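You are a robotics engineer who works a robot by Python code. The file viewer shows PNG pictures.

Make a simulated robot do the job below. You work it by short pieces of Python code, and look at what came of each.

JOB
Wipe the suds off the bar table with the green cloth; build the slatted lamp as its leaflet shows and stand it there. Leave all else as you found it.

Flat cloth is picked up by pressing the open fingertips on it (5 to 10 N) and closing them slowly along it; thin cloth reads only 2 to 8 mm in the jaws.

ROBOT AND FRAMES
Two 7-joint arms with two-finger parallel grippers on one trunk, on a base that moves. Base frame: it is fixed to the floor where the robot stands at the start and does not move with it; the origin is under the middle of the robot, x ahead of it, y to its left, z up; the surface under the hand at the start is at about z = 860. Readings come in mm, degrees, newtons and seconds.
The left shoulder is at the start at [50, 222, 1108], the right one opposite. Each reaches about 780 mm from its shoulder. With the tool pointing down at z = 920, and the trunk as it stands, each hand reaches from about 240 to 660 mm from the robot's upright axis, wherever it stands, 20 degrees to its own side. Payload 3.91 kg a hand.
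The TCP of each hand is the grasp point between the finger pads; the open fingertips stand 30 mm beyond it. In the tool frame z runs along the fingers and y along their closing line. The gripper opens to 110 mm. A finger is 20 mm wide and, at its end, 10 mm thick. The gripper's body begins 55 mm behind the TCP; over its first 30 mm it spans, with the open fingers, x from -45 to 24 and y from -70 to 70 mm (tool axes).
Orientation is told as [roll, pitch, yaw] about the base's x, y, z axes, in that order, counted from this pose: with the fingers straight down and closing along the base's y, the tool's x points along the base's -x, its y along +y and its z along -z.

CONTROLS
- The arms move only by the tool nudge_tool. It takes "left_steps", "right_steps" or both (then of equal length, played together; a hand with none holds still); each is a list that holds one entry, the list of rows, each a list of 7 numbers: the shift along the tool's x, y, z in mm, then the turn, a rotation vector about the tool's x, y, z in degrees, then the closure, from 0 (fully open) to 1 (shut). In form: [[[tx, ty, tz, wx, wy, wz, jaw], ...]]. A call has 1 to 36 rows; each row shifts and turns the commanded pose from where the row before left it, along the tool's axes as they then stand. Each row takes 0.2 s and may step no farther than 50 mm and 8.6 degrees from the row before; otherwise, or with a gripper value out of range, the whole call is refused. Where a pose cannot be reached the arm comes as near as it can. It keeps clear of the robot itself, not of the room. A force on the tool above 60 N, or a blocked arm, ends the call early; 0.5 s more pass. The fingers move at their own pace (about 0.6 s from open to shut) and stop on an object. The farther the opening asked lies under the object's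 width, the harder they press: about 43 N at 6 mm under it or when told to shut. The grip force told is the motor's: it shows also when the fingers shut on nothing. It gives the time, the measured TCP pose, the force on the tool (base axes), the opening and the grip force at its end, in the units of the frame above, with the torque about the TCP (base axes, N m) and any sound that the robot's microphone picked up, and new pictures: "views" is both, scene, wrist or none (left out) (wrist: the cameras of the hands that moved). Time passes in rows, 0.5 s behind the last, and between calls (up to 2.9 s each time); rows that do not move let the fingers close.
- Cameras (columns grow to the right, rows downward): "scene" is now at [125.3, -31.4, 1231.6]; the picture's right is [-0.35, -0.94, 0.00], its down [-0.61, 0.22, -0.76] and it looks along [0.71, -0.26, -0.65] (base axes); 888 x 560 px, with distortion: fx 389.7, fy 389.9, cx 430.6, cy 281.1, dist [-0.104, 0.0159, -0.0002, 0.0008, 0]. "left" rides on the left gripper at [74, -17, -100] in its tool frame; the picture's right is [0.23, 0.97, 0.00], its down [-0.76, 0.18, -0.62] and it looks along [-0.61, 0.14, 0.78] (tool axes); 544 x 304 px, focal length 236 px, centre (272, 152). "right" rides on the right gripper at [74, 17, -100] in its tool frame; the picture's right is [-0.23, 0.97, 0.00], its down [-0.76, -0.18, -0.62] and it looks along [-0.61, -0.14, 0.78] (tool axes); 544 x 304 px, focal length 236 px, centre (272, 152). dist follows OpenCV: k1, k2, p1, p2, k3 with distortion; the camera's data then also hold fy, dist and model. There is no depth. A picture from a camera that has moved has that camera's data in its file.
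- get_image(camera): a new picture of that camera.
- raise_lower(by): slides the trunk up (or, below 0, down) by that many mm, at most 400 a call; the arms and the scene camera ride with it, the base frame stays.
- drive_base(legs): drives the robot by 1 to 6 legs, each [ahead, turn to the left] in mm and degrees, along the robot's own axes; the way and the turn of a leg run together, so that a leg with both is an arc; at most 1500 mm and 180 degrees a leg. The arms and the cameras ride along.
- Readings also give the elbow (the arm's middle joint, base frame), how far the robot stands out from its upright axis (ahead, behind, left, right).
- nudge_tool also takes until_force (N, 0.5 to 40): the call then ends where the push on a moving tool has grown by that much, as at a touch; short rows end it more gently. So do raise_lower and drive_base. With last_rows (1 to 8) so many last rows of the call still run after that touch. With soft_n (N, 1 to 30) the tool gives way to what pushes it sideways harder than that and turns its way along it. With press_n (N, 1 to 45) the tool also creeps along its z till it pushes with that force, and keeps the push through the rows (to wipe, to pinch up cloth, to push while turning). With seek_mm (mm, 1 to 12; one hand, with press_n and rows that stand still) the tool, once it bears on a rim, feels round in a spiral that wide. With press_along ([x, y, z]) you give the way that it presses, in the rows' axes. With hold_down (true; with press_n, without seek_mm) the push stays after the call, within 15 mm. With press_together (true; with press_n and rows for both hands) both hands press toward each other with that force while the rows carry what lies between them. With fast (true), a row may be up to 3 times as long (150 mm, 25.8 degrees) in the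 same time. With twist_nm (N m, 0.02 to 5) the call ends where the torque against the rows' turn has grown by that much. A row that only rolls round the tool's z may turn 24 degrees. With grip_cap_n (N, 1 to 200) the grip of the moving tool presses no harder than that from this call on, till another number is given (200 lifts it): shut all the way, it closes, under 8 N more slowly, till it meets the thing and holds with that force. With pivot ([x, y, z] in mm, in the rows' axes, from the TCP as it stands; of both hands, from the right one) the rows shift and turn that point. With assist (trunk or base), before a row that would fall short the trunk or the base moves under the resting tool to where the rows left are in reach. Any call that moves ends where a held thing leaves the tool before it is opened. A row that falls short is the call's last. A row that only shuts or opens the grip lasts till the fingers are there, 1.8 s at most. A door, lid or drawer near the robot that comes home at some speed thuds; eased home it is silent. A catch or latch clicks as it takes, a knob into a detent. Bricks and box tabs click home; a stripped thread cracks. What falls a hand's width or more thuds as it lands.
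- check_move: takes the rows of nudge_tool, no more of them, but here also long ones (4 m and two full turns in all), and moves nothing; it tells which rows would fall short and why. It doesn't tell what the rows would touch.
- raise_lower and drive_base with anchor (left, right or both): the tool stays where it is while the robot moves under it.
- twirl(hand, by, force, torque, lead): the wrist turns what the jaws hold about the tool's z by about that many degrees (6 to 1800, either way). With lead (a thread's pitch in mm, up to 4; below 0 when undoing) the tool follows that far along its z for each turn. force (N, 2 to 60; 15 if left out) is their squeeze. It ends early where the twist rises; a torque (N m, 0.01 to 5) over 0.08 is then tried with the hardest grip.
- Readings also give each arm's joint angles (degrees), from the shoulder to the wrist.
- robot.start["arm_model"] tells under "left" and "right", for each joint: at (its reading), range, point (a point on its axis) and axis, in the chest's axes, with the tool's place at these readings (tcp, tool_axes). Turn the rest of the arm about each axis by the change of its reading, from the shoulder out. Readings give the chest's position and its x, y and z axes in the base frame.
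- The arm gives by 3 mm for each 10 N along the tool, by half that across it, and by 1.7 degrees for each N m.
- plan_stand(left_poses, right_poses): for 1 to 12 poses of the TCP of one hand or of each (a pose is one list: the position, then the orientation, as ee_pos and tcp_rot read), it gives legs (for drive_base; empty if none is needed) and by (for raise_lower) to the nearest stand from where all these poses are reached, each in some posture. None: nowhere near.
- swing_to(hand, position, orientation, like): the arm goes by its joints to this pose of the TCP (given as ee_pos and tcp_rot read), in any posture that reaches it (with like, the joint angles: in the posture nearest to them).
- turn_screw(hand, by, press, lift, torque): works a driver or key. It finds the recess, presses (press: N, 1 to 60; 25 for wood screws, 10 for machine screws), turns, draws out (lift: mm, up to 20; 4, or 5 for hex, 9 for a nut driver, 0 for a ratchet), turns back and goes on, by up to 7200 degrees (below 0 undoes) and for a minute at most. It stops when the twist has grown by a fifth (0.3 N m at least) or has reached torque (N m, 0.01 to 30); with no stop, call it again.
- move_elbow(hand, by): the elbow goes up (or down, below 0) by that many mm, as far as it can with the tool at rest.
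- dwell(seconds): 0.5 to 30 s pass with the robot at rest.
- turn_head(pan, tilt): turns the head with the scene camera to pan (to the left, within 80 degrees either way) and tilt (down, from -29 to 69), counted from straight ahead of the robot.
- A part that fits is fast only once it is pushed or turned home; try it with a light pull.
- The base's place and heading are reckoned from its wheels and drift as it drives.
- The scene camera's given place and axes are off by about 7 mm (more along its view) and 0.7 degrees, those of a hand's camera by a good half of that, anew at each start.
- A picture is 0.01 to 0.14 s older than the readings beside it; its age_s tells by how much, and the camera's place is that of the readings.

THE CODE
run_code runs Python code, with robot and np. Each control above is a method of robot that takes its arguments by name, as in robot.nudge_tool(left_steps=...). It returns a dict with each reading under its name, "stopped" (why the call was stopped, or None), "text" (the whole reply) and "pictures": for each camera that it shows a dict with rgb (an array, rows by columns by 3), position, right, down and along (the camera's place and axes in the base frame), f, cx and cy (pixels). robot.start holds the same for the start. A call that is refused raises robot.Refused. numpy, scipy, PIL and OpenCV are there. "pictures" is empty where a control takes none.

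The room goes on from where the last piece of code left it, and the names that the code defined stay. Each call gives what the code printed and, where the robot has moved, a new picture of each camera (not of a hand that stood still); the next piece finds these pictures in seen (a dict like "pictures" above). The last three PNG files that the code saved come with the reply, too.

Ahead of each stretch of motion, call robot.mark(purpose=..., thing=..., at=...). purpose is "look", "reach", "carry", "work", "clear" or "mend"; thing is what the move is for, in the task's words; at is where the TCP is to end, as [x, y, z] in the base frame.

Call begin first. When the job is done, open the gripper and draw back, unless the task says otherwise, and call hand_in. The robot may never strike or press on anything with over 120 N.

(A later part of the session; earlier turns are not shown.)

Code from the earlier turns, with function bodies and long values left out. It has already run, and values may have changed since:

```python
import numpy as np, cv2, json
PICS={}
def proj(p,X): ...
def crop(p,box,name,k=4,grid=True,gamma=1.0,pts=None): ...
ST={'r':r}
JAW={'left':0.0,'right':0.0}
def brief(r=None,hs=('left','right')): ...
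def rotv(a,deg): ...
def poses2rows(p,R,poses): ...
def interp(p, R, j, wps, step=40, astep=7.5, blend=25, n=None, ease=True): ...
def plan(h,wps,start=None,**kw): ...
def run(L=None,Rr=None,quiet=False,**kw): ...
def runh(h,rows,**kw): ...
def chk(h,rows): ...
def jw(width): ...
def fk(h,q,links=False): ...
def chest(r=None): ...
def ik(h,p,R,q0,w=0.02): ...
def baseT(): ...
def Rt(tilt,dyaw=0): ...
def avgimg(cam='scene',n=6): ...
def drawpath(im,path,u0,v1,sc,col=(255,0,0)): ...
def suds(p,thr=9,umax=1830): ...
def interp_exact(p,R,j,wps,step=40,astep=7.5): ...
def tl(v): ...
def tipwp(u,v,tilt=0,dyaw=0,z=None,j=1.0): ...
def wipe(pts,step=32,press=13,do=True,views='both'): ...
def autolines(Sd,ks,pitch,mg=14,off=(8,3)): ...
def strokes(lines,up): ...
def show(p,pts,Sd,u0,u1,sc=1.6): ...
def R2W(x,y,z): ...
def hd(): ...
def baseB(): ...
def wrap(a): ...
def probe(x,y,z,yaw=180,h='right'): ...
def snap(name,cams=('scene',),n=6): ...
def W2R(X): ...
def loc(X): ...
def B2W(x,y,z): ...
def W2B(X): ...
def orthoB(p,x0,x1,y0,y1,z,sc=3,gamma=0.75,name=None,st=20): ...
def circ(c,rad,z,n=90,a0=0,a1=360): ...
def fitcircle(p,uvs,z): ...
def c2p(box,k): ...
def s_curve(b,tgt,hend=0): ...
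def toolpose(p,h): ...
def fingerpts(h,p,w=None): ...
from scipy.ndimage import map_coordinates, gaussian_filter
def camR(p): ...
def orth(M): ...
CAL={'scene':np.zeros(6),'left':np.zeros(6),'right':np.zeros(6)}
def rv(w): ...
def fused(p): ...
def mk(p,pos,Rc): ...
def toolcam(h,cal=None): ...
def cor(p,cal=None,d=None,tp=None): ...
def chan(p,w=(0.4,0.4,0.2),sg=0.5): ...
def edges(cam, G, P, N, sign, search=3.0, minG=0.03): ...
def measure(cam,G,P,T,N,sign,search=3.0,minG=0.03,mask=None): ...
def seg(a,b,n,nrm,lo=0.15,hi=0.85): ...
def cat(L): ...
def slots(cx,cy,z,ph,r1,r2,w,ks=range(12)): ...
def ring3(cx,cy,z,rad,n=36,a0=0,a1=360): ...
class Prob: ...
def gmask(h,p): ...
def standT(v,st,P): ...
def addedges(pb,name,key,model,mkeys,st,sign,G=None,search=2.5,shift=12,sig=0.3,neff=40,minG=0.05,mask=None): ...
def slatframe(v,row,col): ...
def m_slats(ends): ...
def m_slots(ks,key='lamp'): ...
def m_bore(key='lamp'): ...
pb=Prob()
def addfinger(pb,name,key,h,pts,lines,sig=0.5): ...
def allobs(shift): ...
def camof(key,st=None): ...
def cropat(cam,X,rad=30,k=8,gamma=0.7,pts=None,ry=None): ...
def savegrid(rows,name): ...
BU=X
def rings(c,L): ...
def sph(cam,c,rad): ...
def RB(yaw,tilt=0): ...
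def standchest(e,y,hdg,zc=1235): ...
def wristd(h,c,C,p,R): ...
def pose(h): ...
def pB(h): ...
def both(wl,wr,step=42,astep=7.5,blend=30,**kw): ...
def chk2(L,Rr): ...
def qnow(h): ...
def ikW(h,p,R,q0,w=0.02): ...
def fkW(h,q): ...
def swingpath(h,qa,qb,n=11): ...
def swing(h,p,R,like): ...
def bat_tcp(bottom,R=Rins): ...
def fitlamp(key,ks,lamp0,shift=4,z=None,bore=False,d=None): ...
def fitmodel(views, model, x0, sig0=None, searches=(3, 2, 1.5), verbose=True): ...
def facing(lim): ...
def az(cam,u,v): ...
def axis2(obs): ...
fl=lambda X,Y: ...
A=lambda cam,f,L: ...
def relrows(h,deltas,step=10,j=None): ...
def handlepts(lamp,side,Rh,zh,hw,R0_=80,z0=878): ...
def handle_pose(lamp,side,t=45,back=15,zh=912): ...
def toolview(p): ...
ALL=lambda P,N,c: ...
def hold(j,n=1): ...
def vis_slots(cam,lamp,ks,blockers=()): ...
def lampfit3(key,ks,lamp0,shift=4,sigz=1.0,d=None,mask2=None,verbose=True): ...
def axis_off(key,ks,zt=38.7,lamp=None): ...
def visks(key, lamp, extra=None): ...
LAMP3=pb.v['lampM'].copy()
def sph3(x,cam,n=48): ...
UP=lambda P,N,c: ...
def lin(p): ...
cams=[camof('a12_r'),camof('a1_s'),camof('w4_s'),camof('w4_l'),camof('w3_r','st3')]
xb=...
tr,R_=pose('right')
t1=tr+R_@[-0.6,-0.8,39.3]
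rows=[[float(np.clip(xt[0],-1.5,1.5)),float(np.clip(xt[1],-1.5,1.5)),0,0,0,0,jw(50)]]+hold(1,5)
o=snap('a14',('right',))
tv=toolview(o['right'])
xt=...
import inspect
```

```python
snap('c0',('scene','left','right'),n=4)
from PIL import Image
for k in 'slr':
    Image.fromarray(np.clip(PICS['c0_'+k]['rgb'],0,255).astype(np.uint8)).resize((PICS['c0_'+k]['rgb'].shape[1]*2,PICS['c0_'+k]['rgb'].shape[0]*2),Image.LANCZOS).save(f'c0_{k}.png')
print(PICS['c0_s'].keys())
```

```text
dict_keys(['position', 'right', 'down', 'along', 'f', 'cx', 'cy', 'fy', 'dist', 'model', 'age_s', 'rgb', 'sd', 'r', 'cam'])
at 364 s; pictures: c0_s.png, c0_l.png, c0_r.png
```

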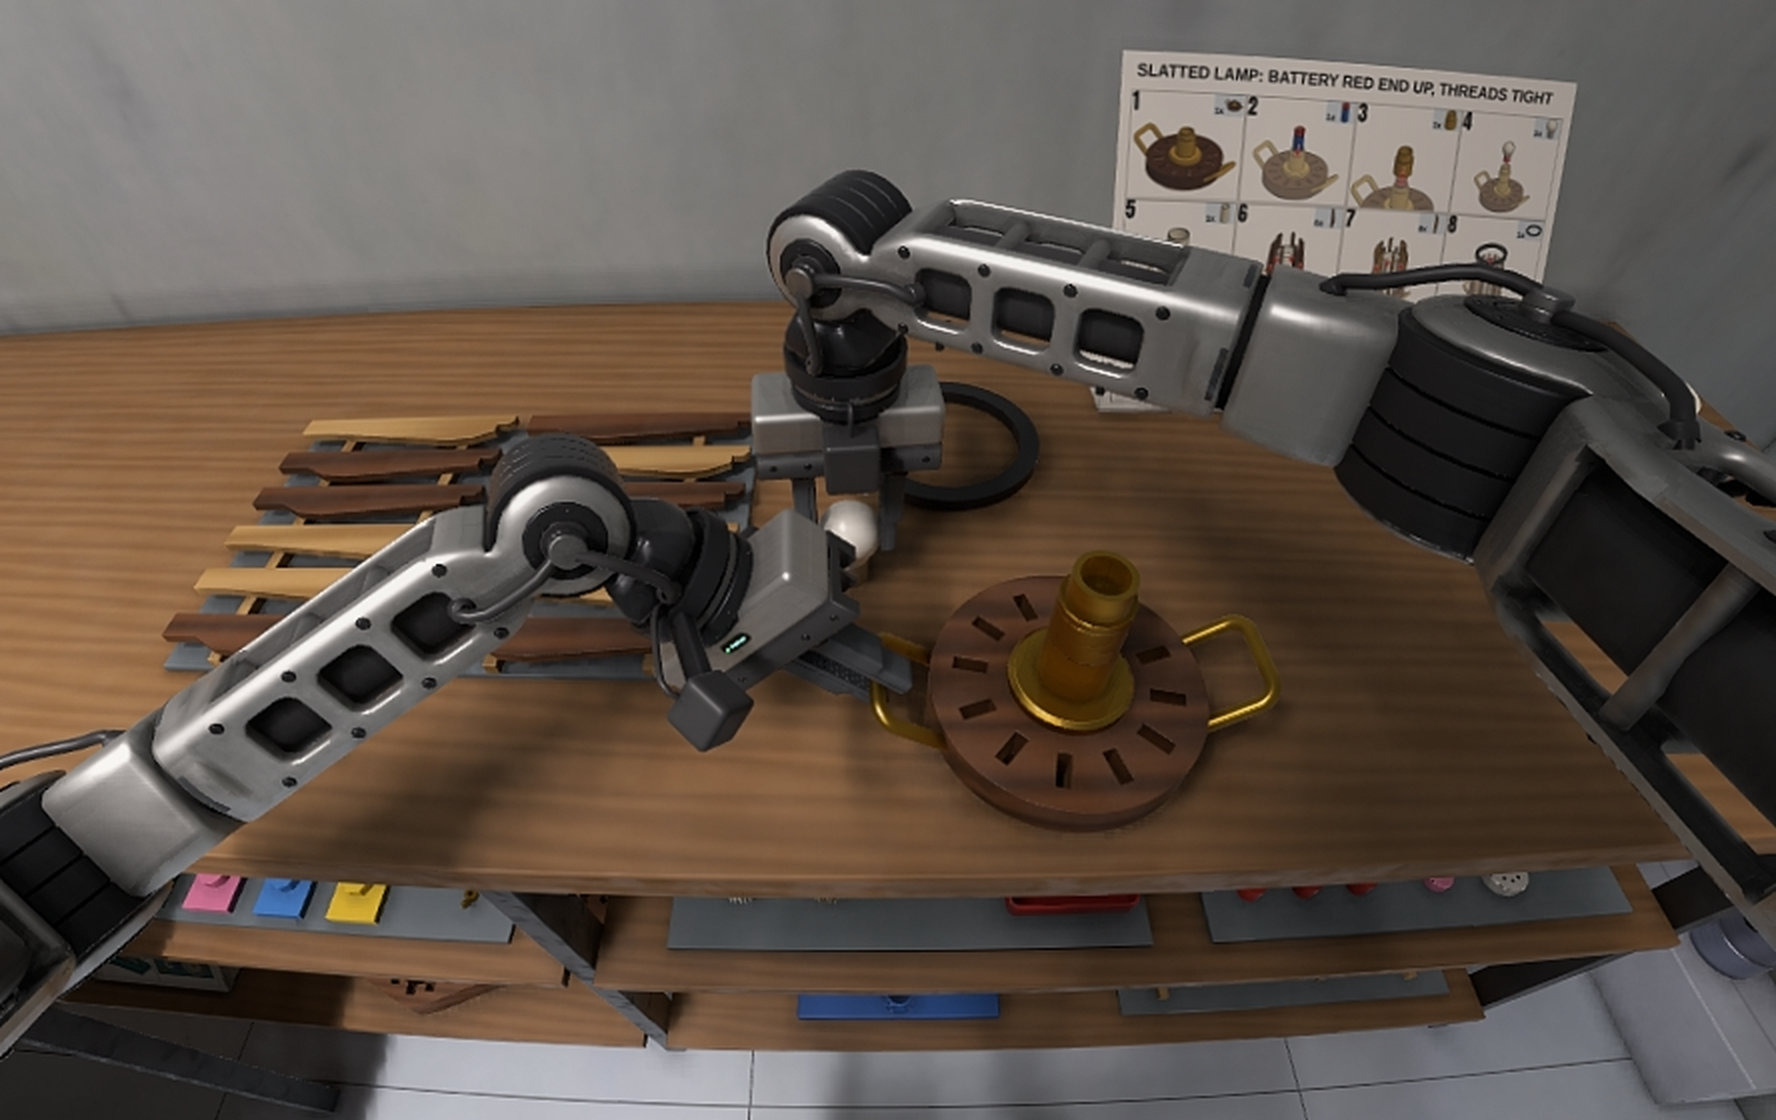

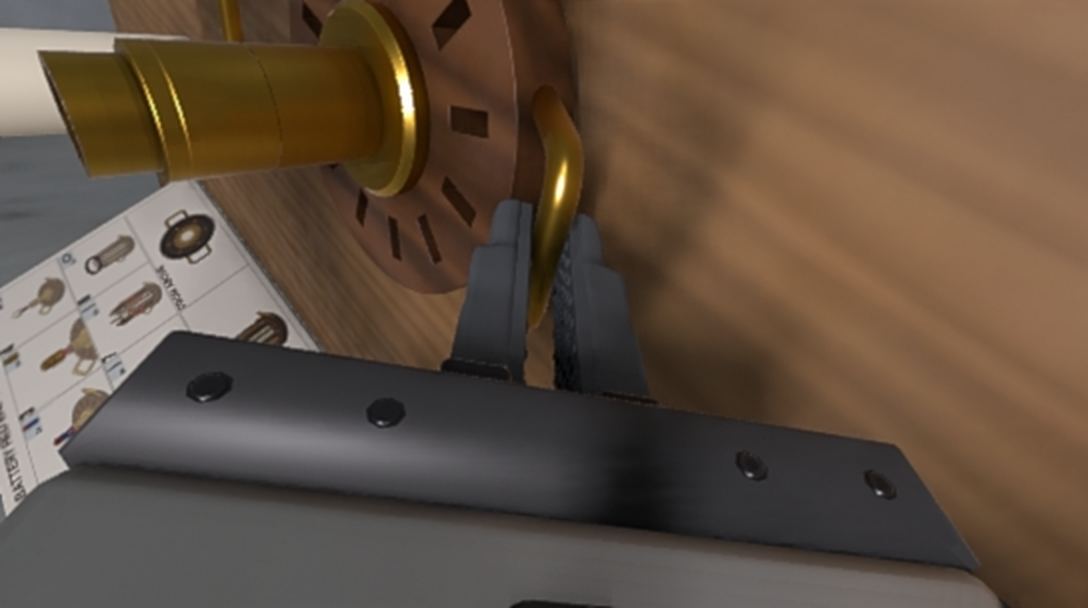

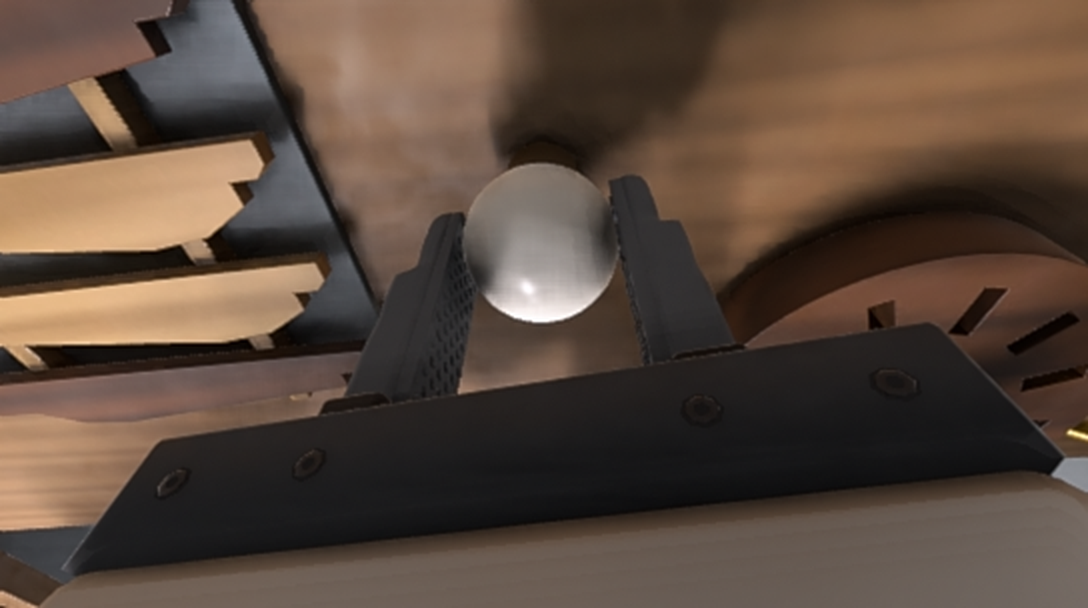

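```python
LB=W2B(LAMP3[:3]); print(LB,JAW)
wps=[(B2W(224.3,223.5,1012),RB(-172),None,30),(B2W(185,165,1072),RB(-110),None),(B2W(135,115,1085),RB(-40),None),(B2W(LB[0],LB[1],1080),RB(30),None),(B2W(LB[0],LB[1],1067),RB(50),None)]
Rr=plan('right',wps,step=40,astep=7.8,blend=20); print(len(Rr)); print(chk('right',Rr))
```

```text
[107.2  89.2 895.2] {'left': 1.0, 'right': 1.0}
33
every row is in reach
at 364 s; pictures: scene
```

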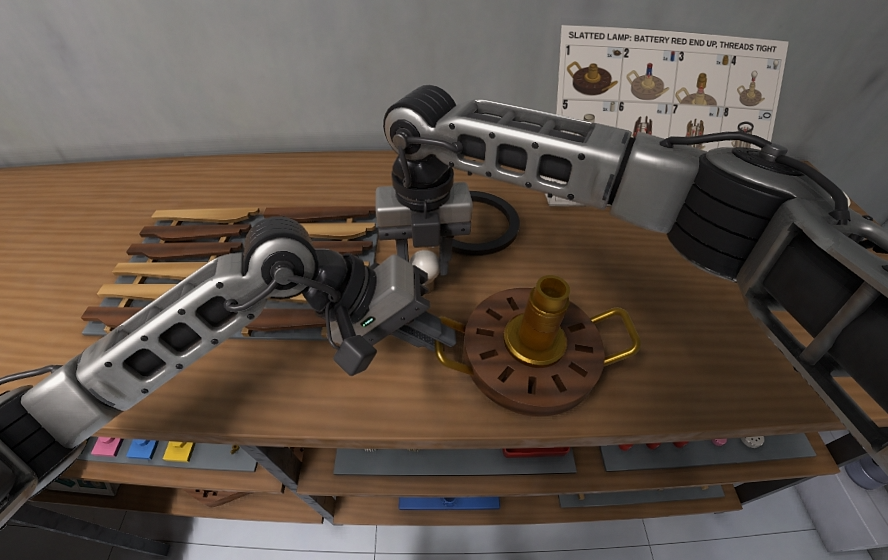

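```python
robot.mark(purpose='carry',thing='bulb',at=[float(x) for x in B2W(LB[0],LB[1],1067)])
r=run(None,Rr); print(pB('right'))
snap('c1',('scene','left','right'),n=6)
t,R=pose('right')
a=cropat(cor(PICS['c1_s']),B2W(LB[0],LB[1],1010),rad=50,k=6)
b=crop(PICS['c1_r'],(200,30,350,180),None,4,gamma=0.7)
savegrid([[a,b]],'o')
```

```text
t 370.9 stopped None base [241.8, 94.3, -19.6] chest z 1182.3
  right [562.7, -148.7, 1065.0] [0.1, -0.3, 30.8] F [-0.6, -0.2, -0.5] M [0.01, 0.0, -0.05] w 42.8 17.2 q [91.1, 38.6, -76.8, 113.5, -83.6, 102.0, -154.5] el [389.6, -374.4, 1194.3]
  >> right joints allow a turn about the tool's z of: [330.0, -10.0]
  >> stops so far: 2
([106.8, 89.6, 1064.9], [0.15, -0.3, 49.97])
at 371 s; pictures: scene, right, o.png
```

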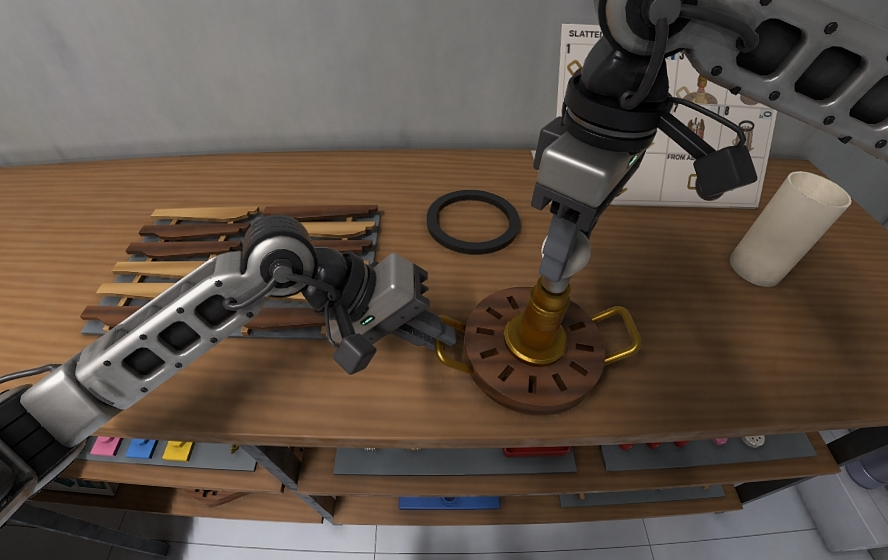

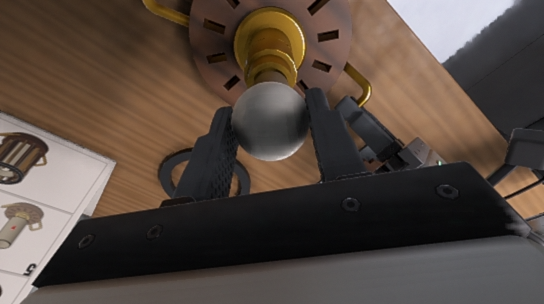

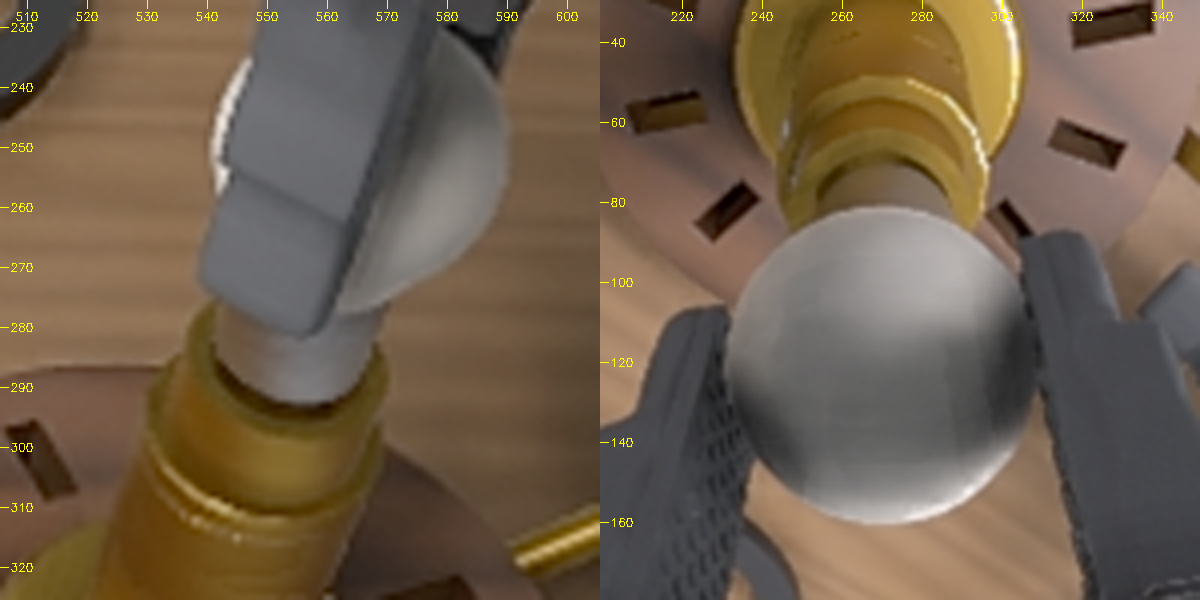

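```python
xa=axis_off('c1_r',[0,1,4,5,6,7,8,9,10,11],zt=65)
camr=cor(PICS['c1_r']); t,R=fused(PICS['c1_r'])
for k in range(12): 
    a=np.radians(xa[3]+30*k); print(k,proj(camr,[xa[0]+60*np.cos(a),xa[1]+60*np.sin(a),895.2]).round(0),end=' ')
def ringT(t,R,z,rad,n=36):
    a=np.linspace(0,2*np.pi,n,endpoint=False); return t+(R@np.stack([rad*np.cos(a),rad*np.sin(a),z+0*a])).T
pts=np.vstack([ringT(t,R,65.5,12.5),ring3(xa[0],xa[1],993.5,13.4)[0],ring3(xa[0],xa[1],993.5,17.5)[0]])
b=crop(PICS['c1_r'],(235,40,305,110),None,9,gamma=0.6,pts=proj(camr,pts))
cl=cor(PICS['c1_l'])
c=crop(PICS['c1_l'],(0,10,90,100),None,7,gamma=0.6,pts=proj(cl,pts))
savegrid([[b,c]],'o')
```

```text
c1_r lamp-axis [0.83, -0.01, -104.44] phase -1.45
0 [[254.  96.]] 1 [[280.  97.]] 2 [[303.  87.]] 3 [[321.  66.]] 4 [[327.  36.]] 5 [[317.   4.]] 6 [[292. -18.]] 7 [[258. -21.]] 8 [[229.  -4.]] 9 [[215.  26.]] 10 [[217.  58.]] 11 [[232.  82.]]
at 371 s; pictures: o.png
```

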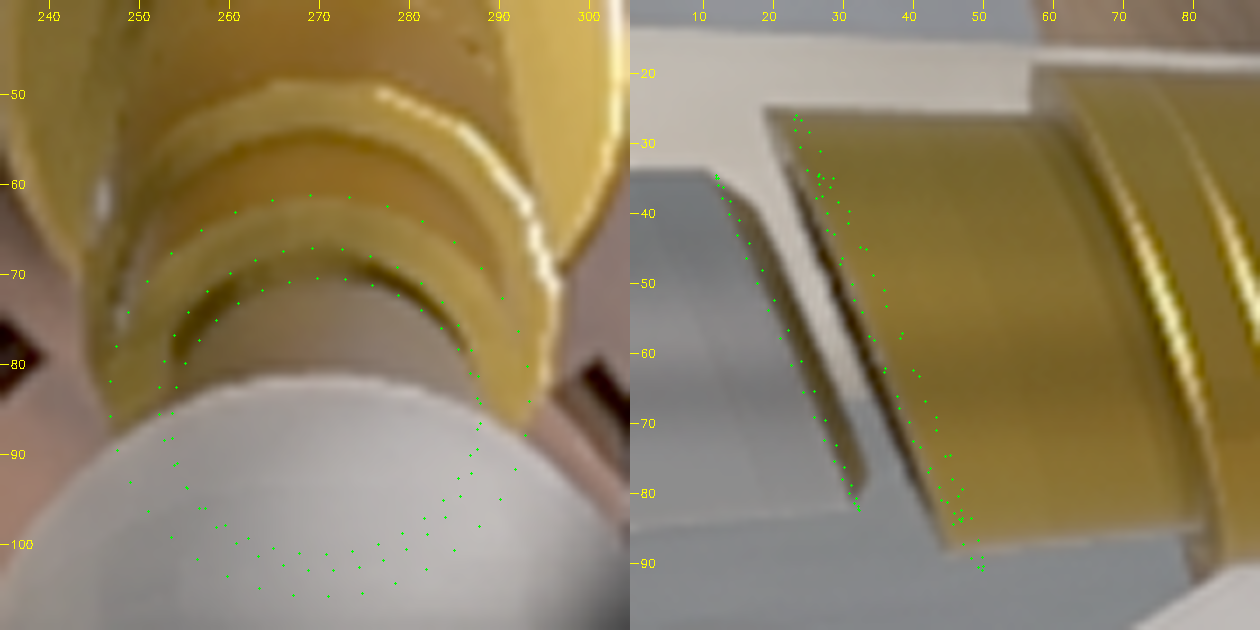

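```python
robot.mark(purpose='carry',thing='bulb',at=[float(x) for x in B2W(LB[0],LB[1],1050)])
r=run(None,relrows('right',[(0.2,0,-24,4)]),until_force=4); print(pB('right'))
snap('c2',('left','right'),n=4)
b=crop(PICS['c2_r'],(215,20,335,140),None,5,gamma=0.6)
c=crop(PICS['c2_l'],(0,0,120,120),None,5,gamma=0.6)
savegrid([[b,c]],'o')
```

```text
t 372.5 stopped stopped in row 6 (right hand): the force on the tool changed by as much as was asked; the commanded pose now lies on the row's line, as far along as the tool got base [241.8, 94.3, -19.6] chest z 1182.3
  right [561.9, -149.4, 1053.7] [0.0, -0.3, 30.7] F [0.2, 0.8, -0.8] M [-0.06, -0.04, -0.01] w 42.8 16.2 q [89.8, 38.9, -77.5, 114.1, -85.2, 101.0, -154.4] el [390.9, -375.9, 1185.0]
  >> right joints allow a turn about the tool's z of: [330.0, -10.0]
  >> stops so far: 2
  >> stopped in row 6 (right hand): the force on the tool changed by as much as was asked; the commanded pose now lies on the row's line, as far along as the tool got
([107.5, 88.8, 1053.2], [-0.04, -0.27, 49.84])
at 372 s; pictures: scene, right, o.png
```

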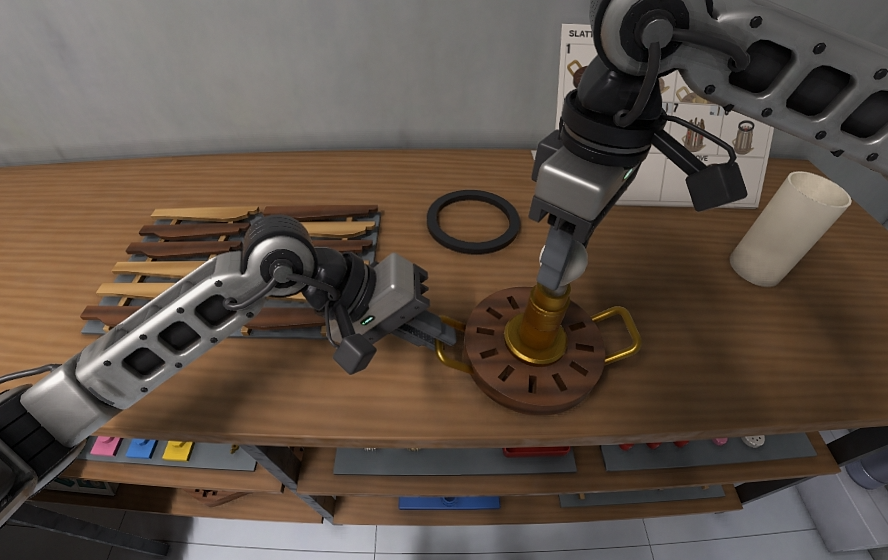

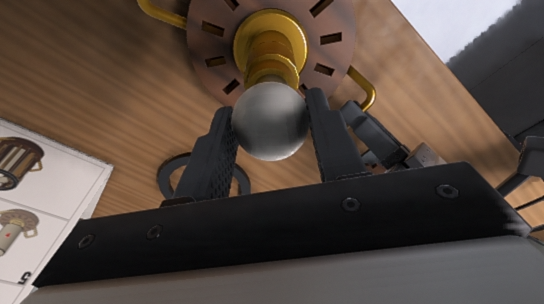

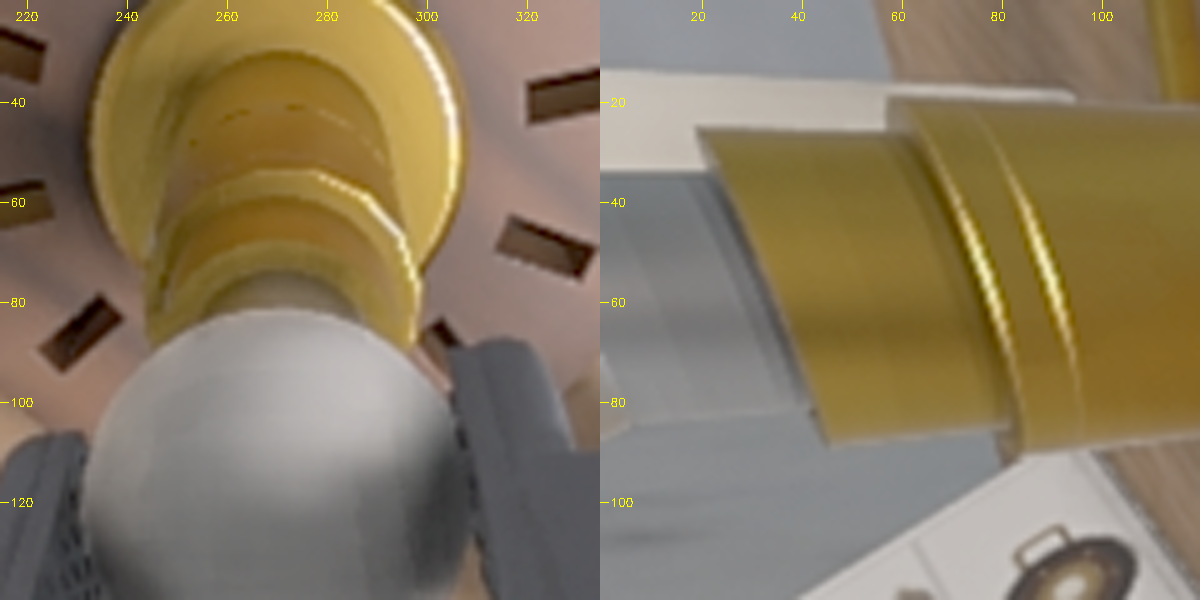

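```python
robot.mark(purpose='work',thing='bulb',at=[float(x) for x in B2W(LB[0],LB[1],1050)])
rows=hold(1.0,2)+[[0,0,0,0,0,20,1.0]]*16
r=run(None,rows,press_n=5,twist_nm=0.2); print(pB('right'))
snap('c3',('left','right'),n=4)
b=crop(PICS['c3_r'],(215,20,335,140),None,5,gamma=0.6)
c=crop(PICS['c3_l'],(0,0,120,120),None,5,gamma=0.6)
savegrid([[b,c]],'o')
```

```text
t 376.6 stopped None base [241.8, 94.3, -19.6] chest z 1182.4
  right [562.6, -150.0, 1050.7] [0.0, 0.0, 71.0] F [0.4, -1.1, 5.0] M [-0.02, 0.01, 0.02] w 42.8 16.7 q [92.7, 39.2, -81.6, 114.0, -83.9, 98.4, 165.1] el [385.7, -372.3, 1196.9]
  >> right joints allow a turn about the tool's z of: [10.0, -330.0]
  >> stops so far: 2
([107.0, 89.1, 1051.1], [-0.02, 0.05, 90.15])
at 377 s; pictures: scene, right, o.png
```

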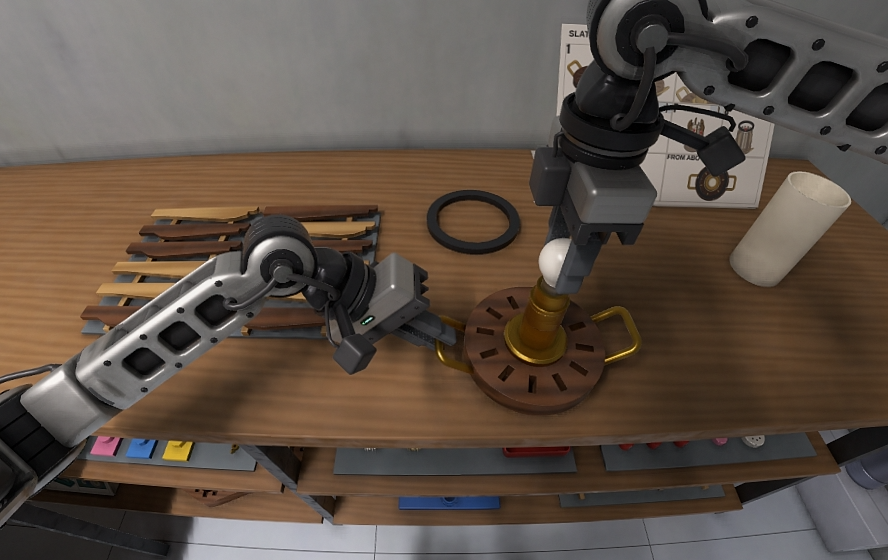

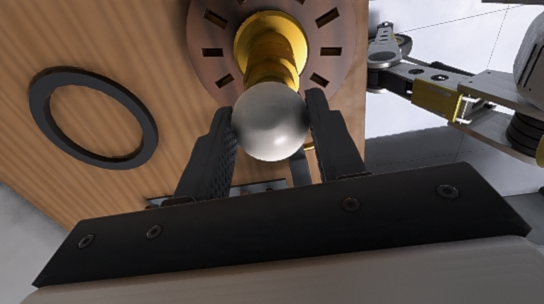

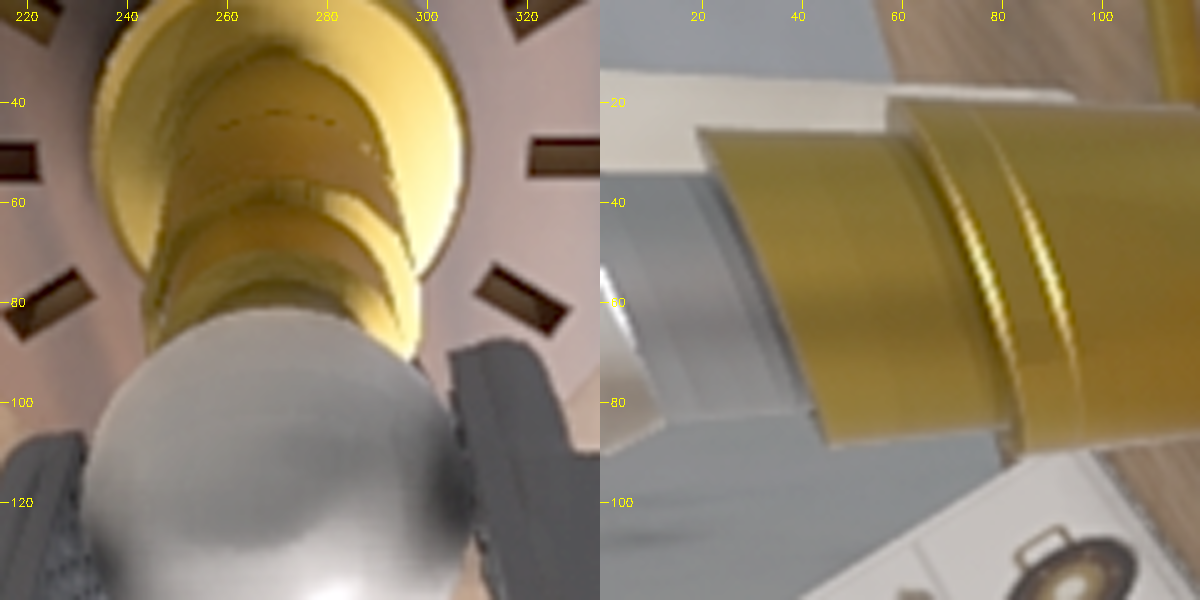

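```python
def regrip(open_w=53,back=320,dz=0):
    n=int(np.ceil(back/23.5)); jo=jw(open_w)
    rows=hold(jo,1)+[[0,0,0,0,0,-back/n,jo]]*n+hold(1.0,1)
    return run(None,rows,quiet=True)
def stroke(n=16,press=5,tw=0.2):
    r=run(None,[[0,0,0,0,0,20,1.0]]*n,press_n=press,twist_nm=tw); print(pB('right')); return r
def sidev(name):
    snap(name,('left','right'),n=3)
    b=crop(PICS[name+'_r'],(210,50,330,170),None,5,gamma=0.6); c=crop(PICS[name+'_l'],(0,0,120,120),None,5,gamma=0.6); savegrid([[b,c]],'o')
r=regrip(); brief(r,['right'])
r=stroke(); sidev('c4')
```

```text
t 381.7 stopped None base [241.8, 94.3, -19.6] chest z 1184.3
  right [562.2, -149.4, 1048.8] [0.2, -0.1, 31.1] F [-1.1, -0.6, -0.2] M [0.01, 0.02, 0.03] w 42.9 15.4 q [88.9, 38.8, -77.6, 113.9, -85.8, 100.8, -155.0] el [390.6, -373.1, 1182.3]
  >> right joints allow a turn about the tool's z of: [330.0, -10.0]
  >> stops so far: 2
t 385.4 stopped None base [241.8, 94.3, -19.6] chest z 1184.3
  right [562.1, -149.3, 1047.1] [0.1, 0.1, 70.9] F [1.2, -0.9, 4.6] M [0.03, 0.09, 0.0] w 42.9 15.9 q [90.5, 38.9, -80.1, 114.1, -85.4, 99.3, 165.4] el [385.7, -374.9, 1188.5]
  >> right joints allow a turn about the tool's z of: [0.0, -330.0]
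  >> stops so far: 2
([107.0, 89.6, 1046.4], [0.1, 0.09, 89.99])
at 385 s; pictures: scene, right, o.png
```

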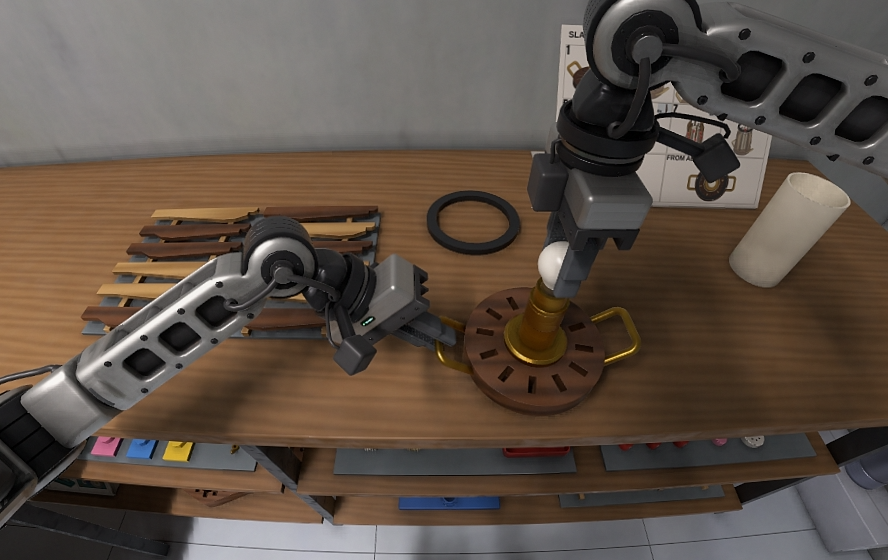

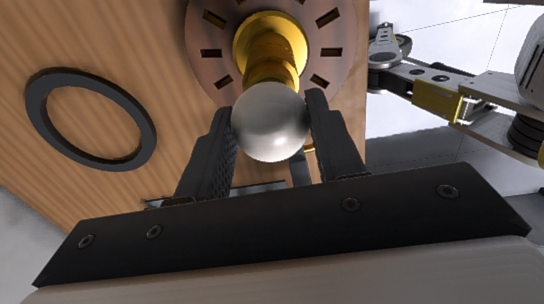

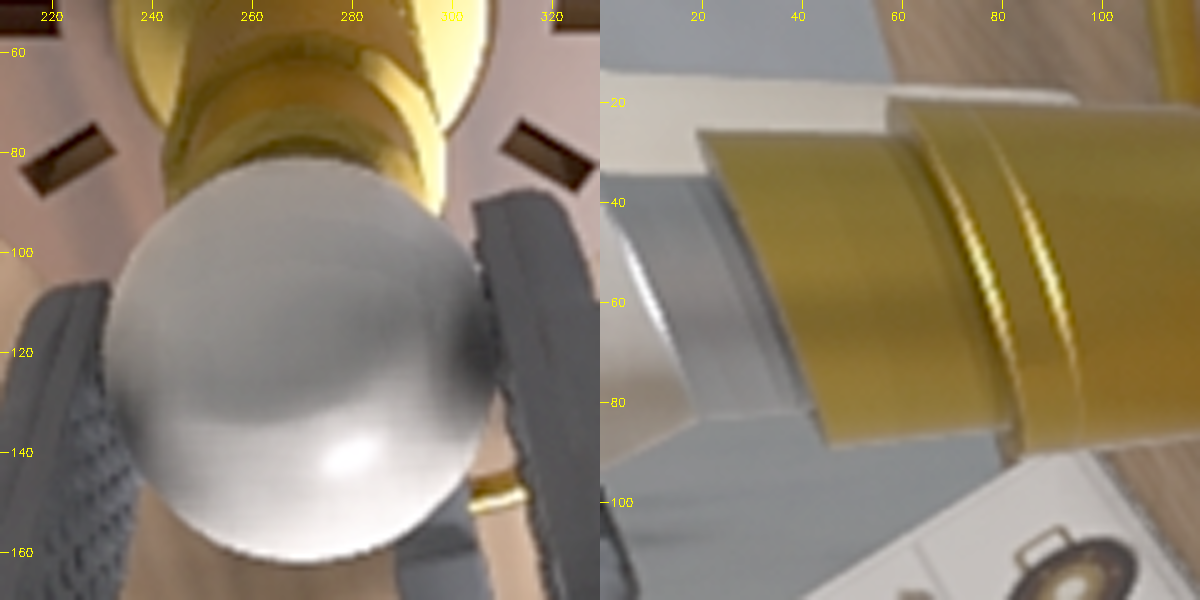

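```python
def regrip(open_w=53,back=320,dz=-1.5):
    n=int(np.ceil(back/23.5)); jo=jw(open_w)
    rows=[[0,0,dz,0,0,0,jo]]+[[0,0,0,0,0,-back/n,jo]]*n+hold(1.0,1)
    return run(None,rows,quiet=True)
r=regrip(); brief(r,['right'])
r=stroke(); sidev('c5')
```

```text
t 389.6 stopped None base [241.8, 94.3, -19.6] chest z 1184.9
  right [562.2, -149.7, 1046.9] [0.3, 0.0, 31.2] F [-0.1, -1.1, 0.5] M [-0.01, -0.01, 0.01] w 43.0 15.3 q [87.8, 38.8, -77.3, 114.2, -86.7, 100.8, -154.9] el [388.9, -372.7, 1180.5]
  >> right joints allow a turn about the tool's z of: [330.0, -10.0]
  >> stops so far: 2
t 393.3 stopped None base [241.8, 94.3, -19.6] chest z 1184.9
  right [561.8, -149.1, 1044.0] [0.1, -0.1, 71.0] F [-0.1, -0.4, 4.8] M [0.12, 0.05, 0.03] w 42.7 15.0 q [88.0, 38.9, -78.1, 114.3, -87.0, 100.3, 165.2] el [389.3, -373.3, 1183.6]
  >> right joints allow a turn about the tool's z of: [0.0, -330.0]
  >> stops so far: 2
([107.1, 89.8, 1043.7], [0.09, -0.15, 90.15])
at 393 s; pictures: scene, o.png
```

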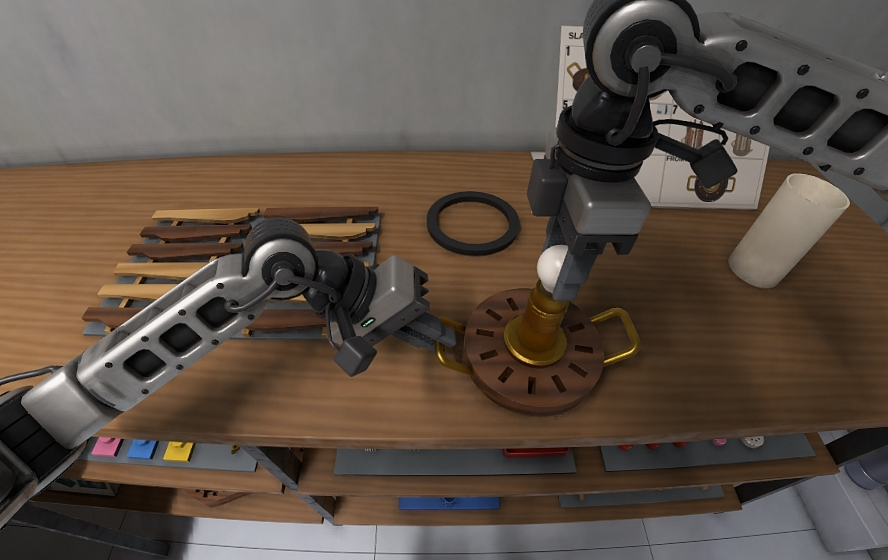

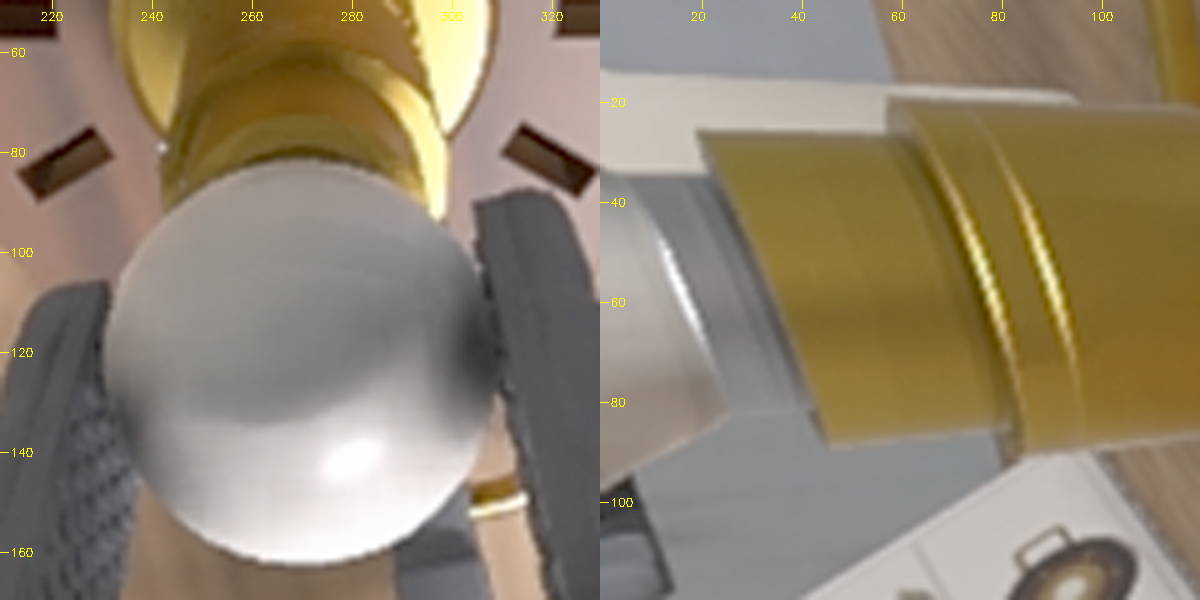

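```python
r=regrip(); brief(r,['right'])
r=run(None,[[0,0,0,0,0,320/24,1.0]]*24,press_n=5,twist_nm=0.15); print(pB('right')); sidev('c6')
```

```text
t 397.5 stopped None base [241.8, 94.3, -19.6] chest z 1186.6
  right [562.9, -150.1, 1041.8] [0.2, -0.2, 31.0] F [0.5, -0.5, 0.2] M [0.0, 0.01, -0.02] w 43.2 15.9 q [87.2, 39.0, -77.7, 114.5, -87.6, 100.2, -155.1] el [389.3, -371.9, 1180.8]
  >> right joints allow a turn about the tool's z of: [330.0, -10.0]
  >> stops so far: 2
t 400.0 stopped stopped in row 10 (right hand): the torque grew by the amount asked; the commanded pose is now the measured one base [241.8, 94.3, -19.6] chest z 1186.6
  right [562.7, -149.9, 1040.9] [0.2, -0.2, -82.2] F [-0.8, -0.2, -0.5] M [0.01, 0.02, -0.21] w 43.2 16.7 q [86.8, 38.9, -77.4, 114.7, -88.1, 100.7, -41.6] el [386.9, -378.4, 1178.0]
  >> right joints allow a turn about the tool's z of: [210.0, -130.0]
  >> stops so far: 2
  >> stopped in row 10 (right hand): the torque grew by the amount asked; the commanded pose is now the measured one
([107.3, 88.8, 1041.3], [0.26, -0.15, -63.04])
at 400 s; pictures: scene, right, o.png
```

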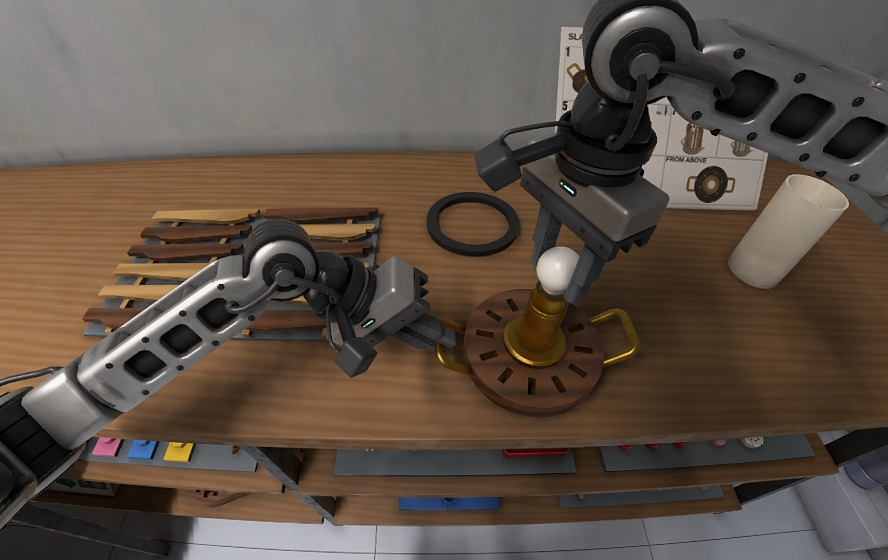

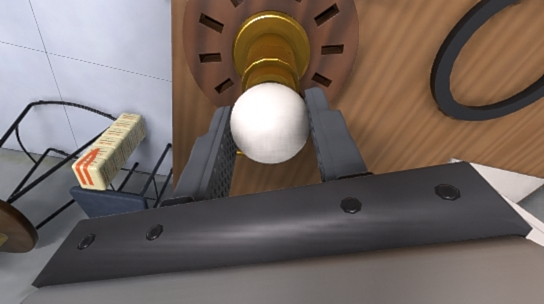

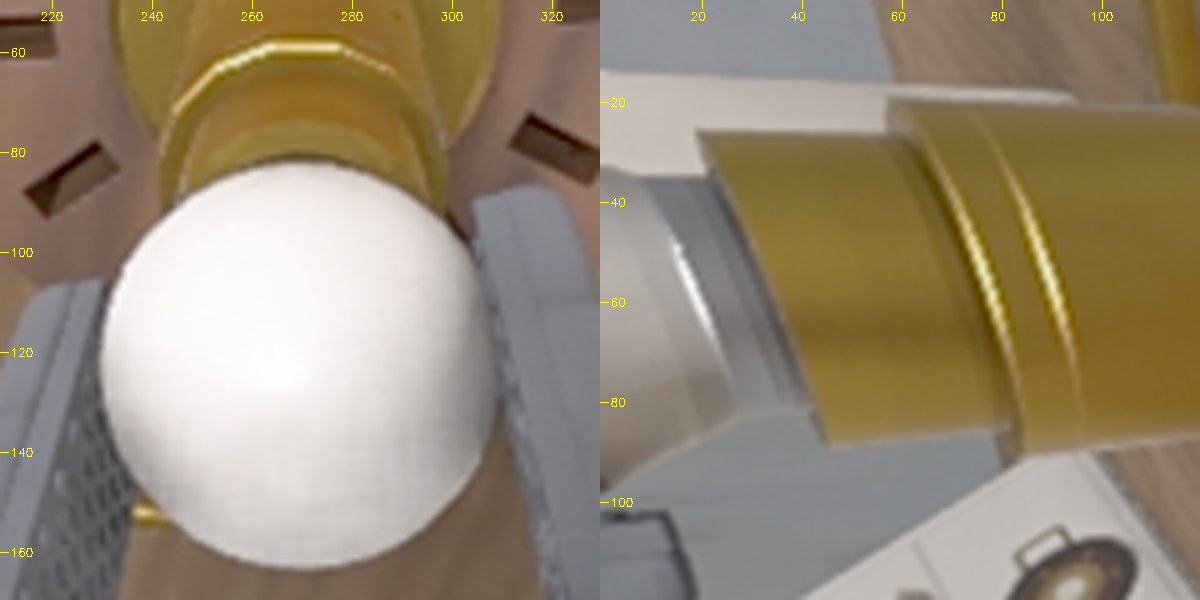

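```python
r=run(None,[[0,0,0,0,0,0.5,1.0]]*20,twist_nm=0.5); print(pB('right')); sidev('c7')
```

```text
t 404.9 stopped None base [241.8, 94.3, -19.6] chest z 1186.6
  right [562.6, -149.5, 1040.8] [0.1, -0.3, -90.6] F [0.0, 0.3, 0.0] M [-0.03, -0.01, 0.46] w 43.2 16.8 q [86.7, 38.8, -77.4, 114.7, -88.2, 100.7, -33.0] el [390.1, -374.0, 1174.0]
  >> right joints allow a turn about the tool's z of: [200.0, -140.0]
  >> stops so far: 2
([107.2, 88.7, 1041.1], [0.21, -0.27, -71.47])
at 405 s; pictures: scene, right, o.png
```

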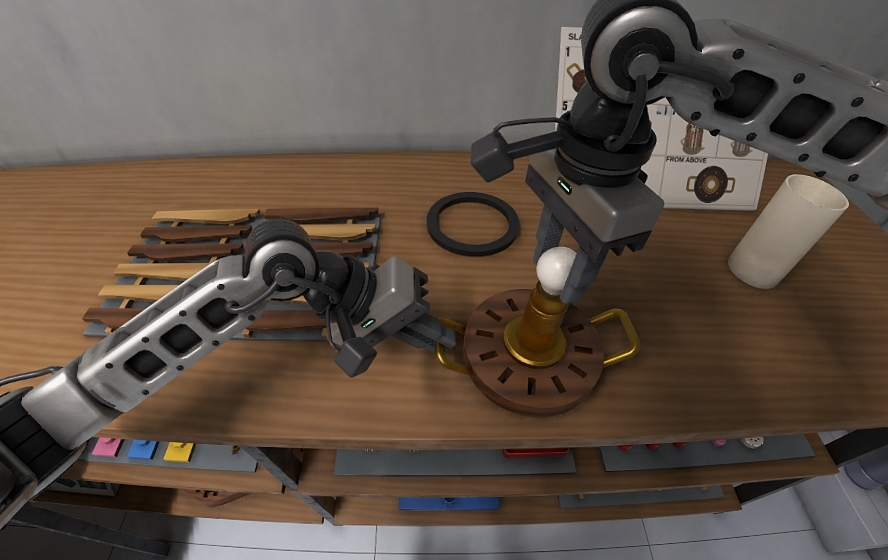

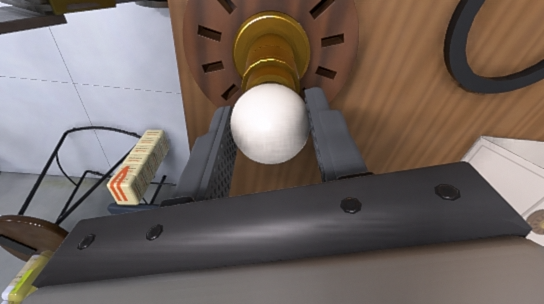

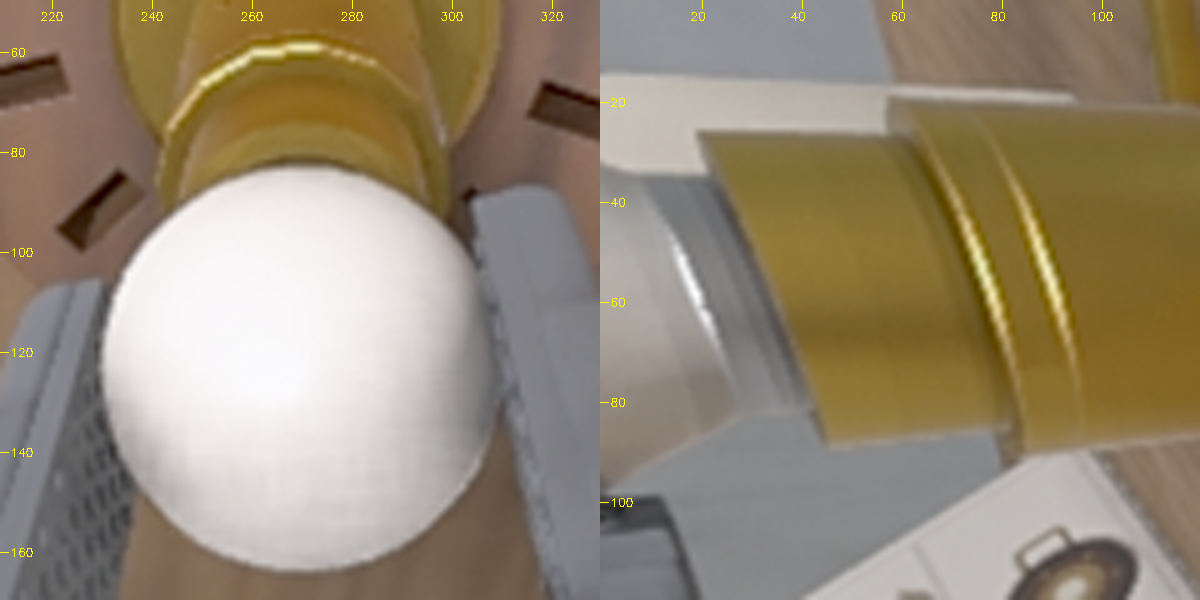

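```python
snap('c8',('scene',),n=8)
cs=cor(PICS['c8_s'])
a=crop(PICS['c8_s'],(715,160,865,300),None,7,gamma=0.8)
Image.fromarray(a).save('o.png')
print([k for k in PICS.keys()])
```

```text
['s0', 'l0', 'r0', 'h1', 'h2', 'h3', 'h4', 'h5', 'b1', 'bl1', 'br1', 'b2', 'b3', 'b4', 'b5', 'bl5', 'b6', 'b7', 'w1', 'w1_s', 'w1b_l', 'w1b_r', 'w2_s', 'w2_r', 'w3_s', 'w3_l', 'w3_r', 'w4_s', 'w4_l', 'w4_r', 'a1_s', 'a1_l', 'a1_r', 'a2_s', 'a2_l', 'a2_r', 'a3_s', 'a3_l', 'a3_r', 'a4_s', 'a4_l', 'a4_r', 'a5_s', 'a5_l', 'a6_l', 'a7_s', 'a7_l', 'a7_r', 'a8_s', 'a8_l', 'a8_r', 'a9_s', 'a9_l', 'a9_r', 'a10_l', 'a10_r', 'a11_l', 'a11_r', 'a12_s', 'a12_r', 'a13_r', 'a14_r', 'c0_s', 'c0_l', 'c0_r', 'c1_s', 'c1_l', 'c1_r', 'c2_l', 'c2_r', 'c3_l', 'c3_r', 'c4_l', 'c4_r', 'c5_l', 'c5_r', 'c6_l', 'c6_r', 'c7_l', 'c7_r', 'c8_s']
at 405 s; pictures: o.png
```

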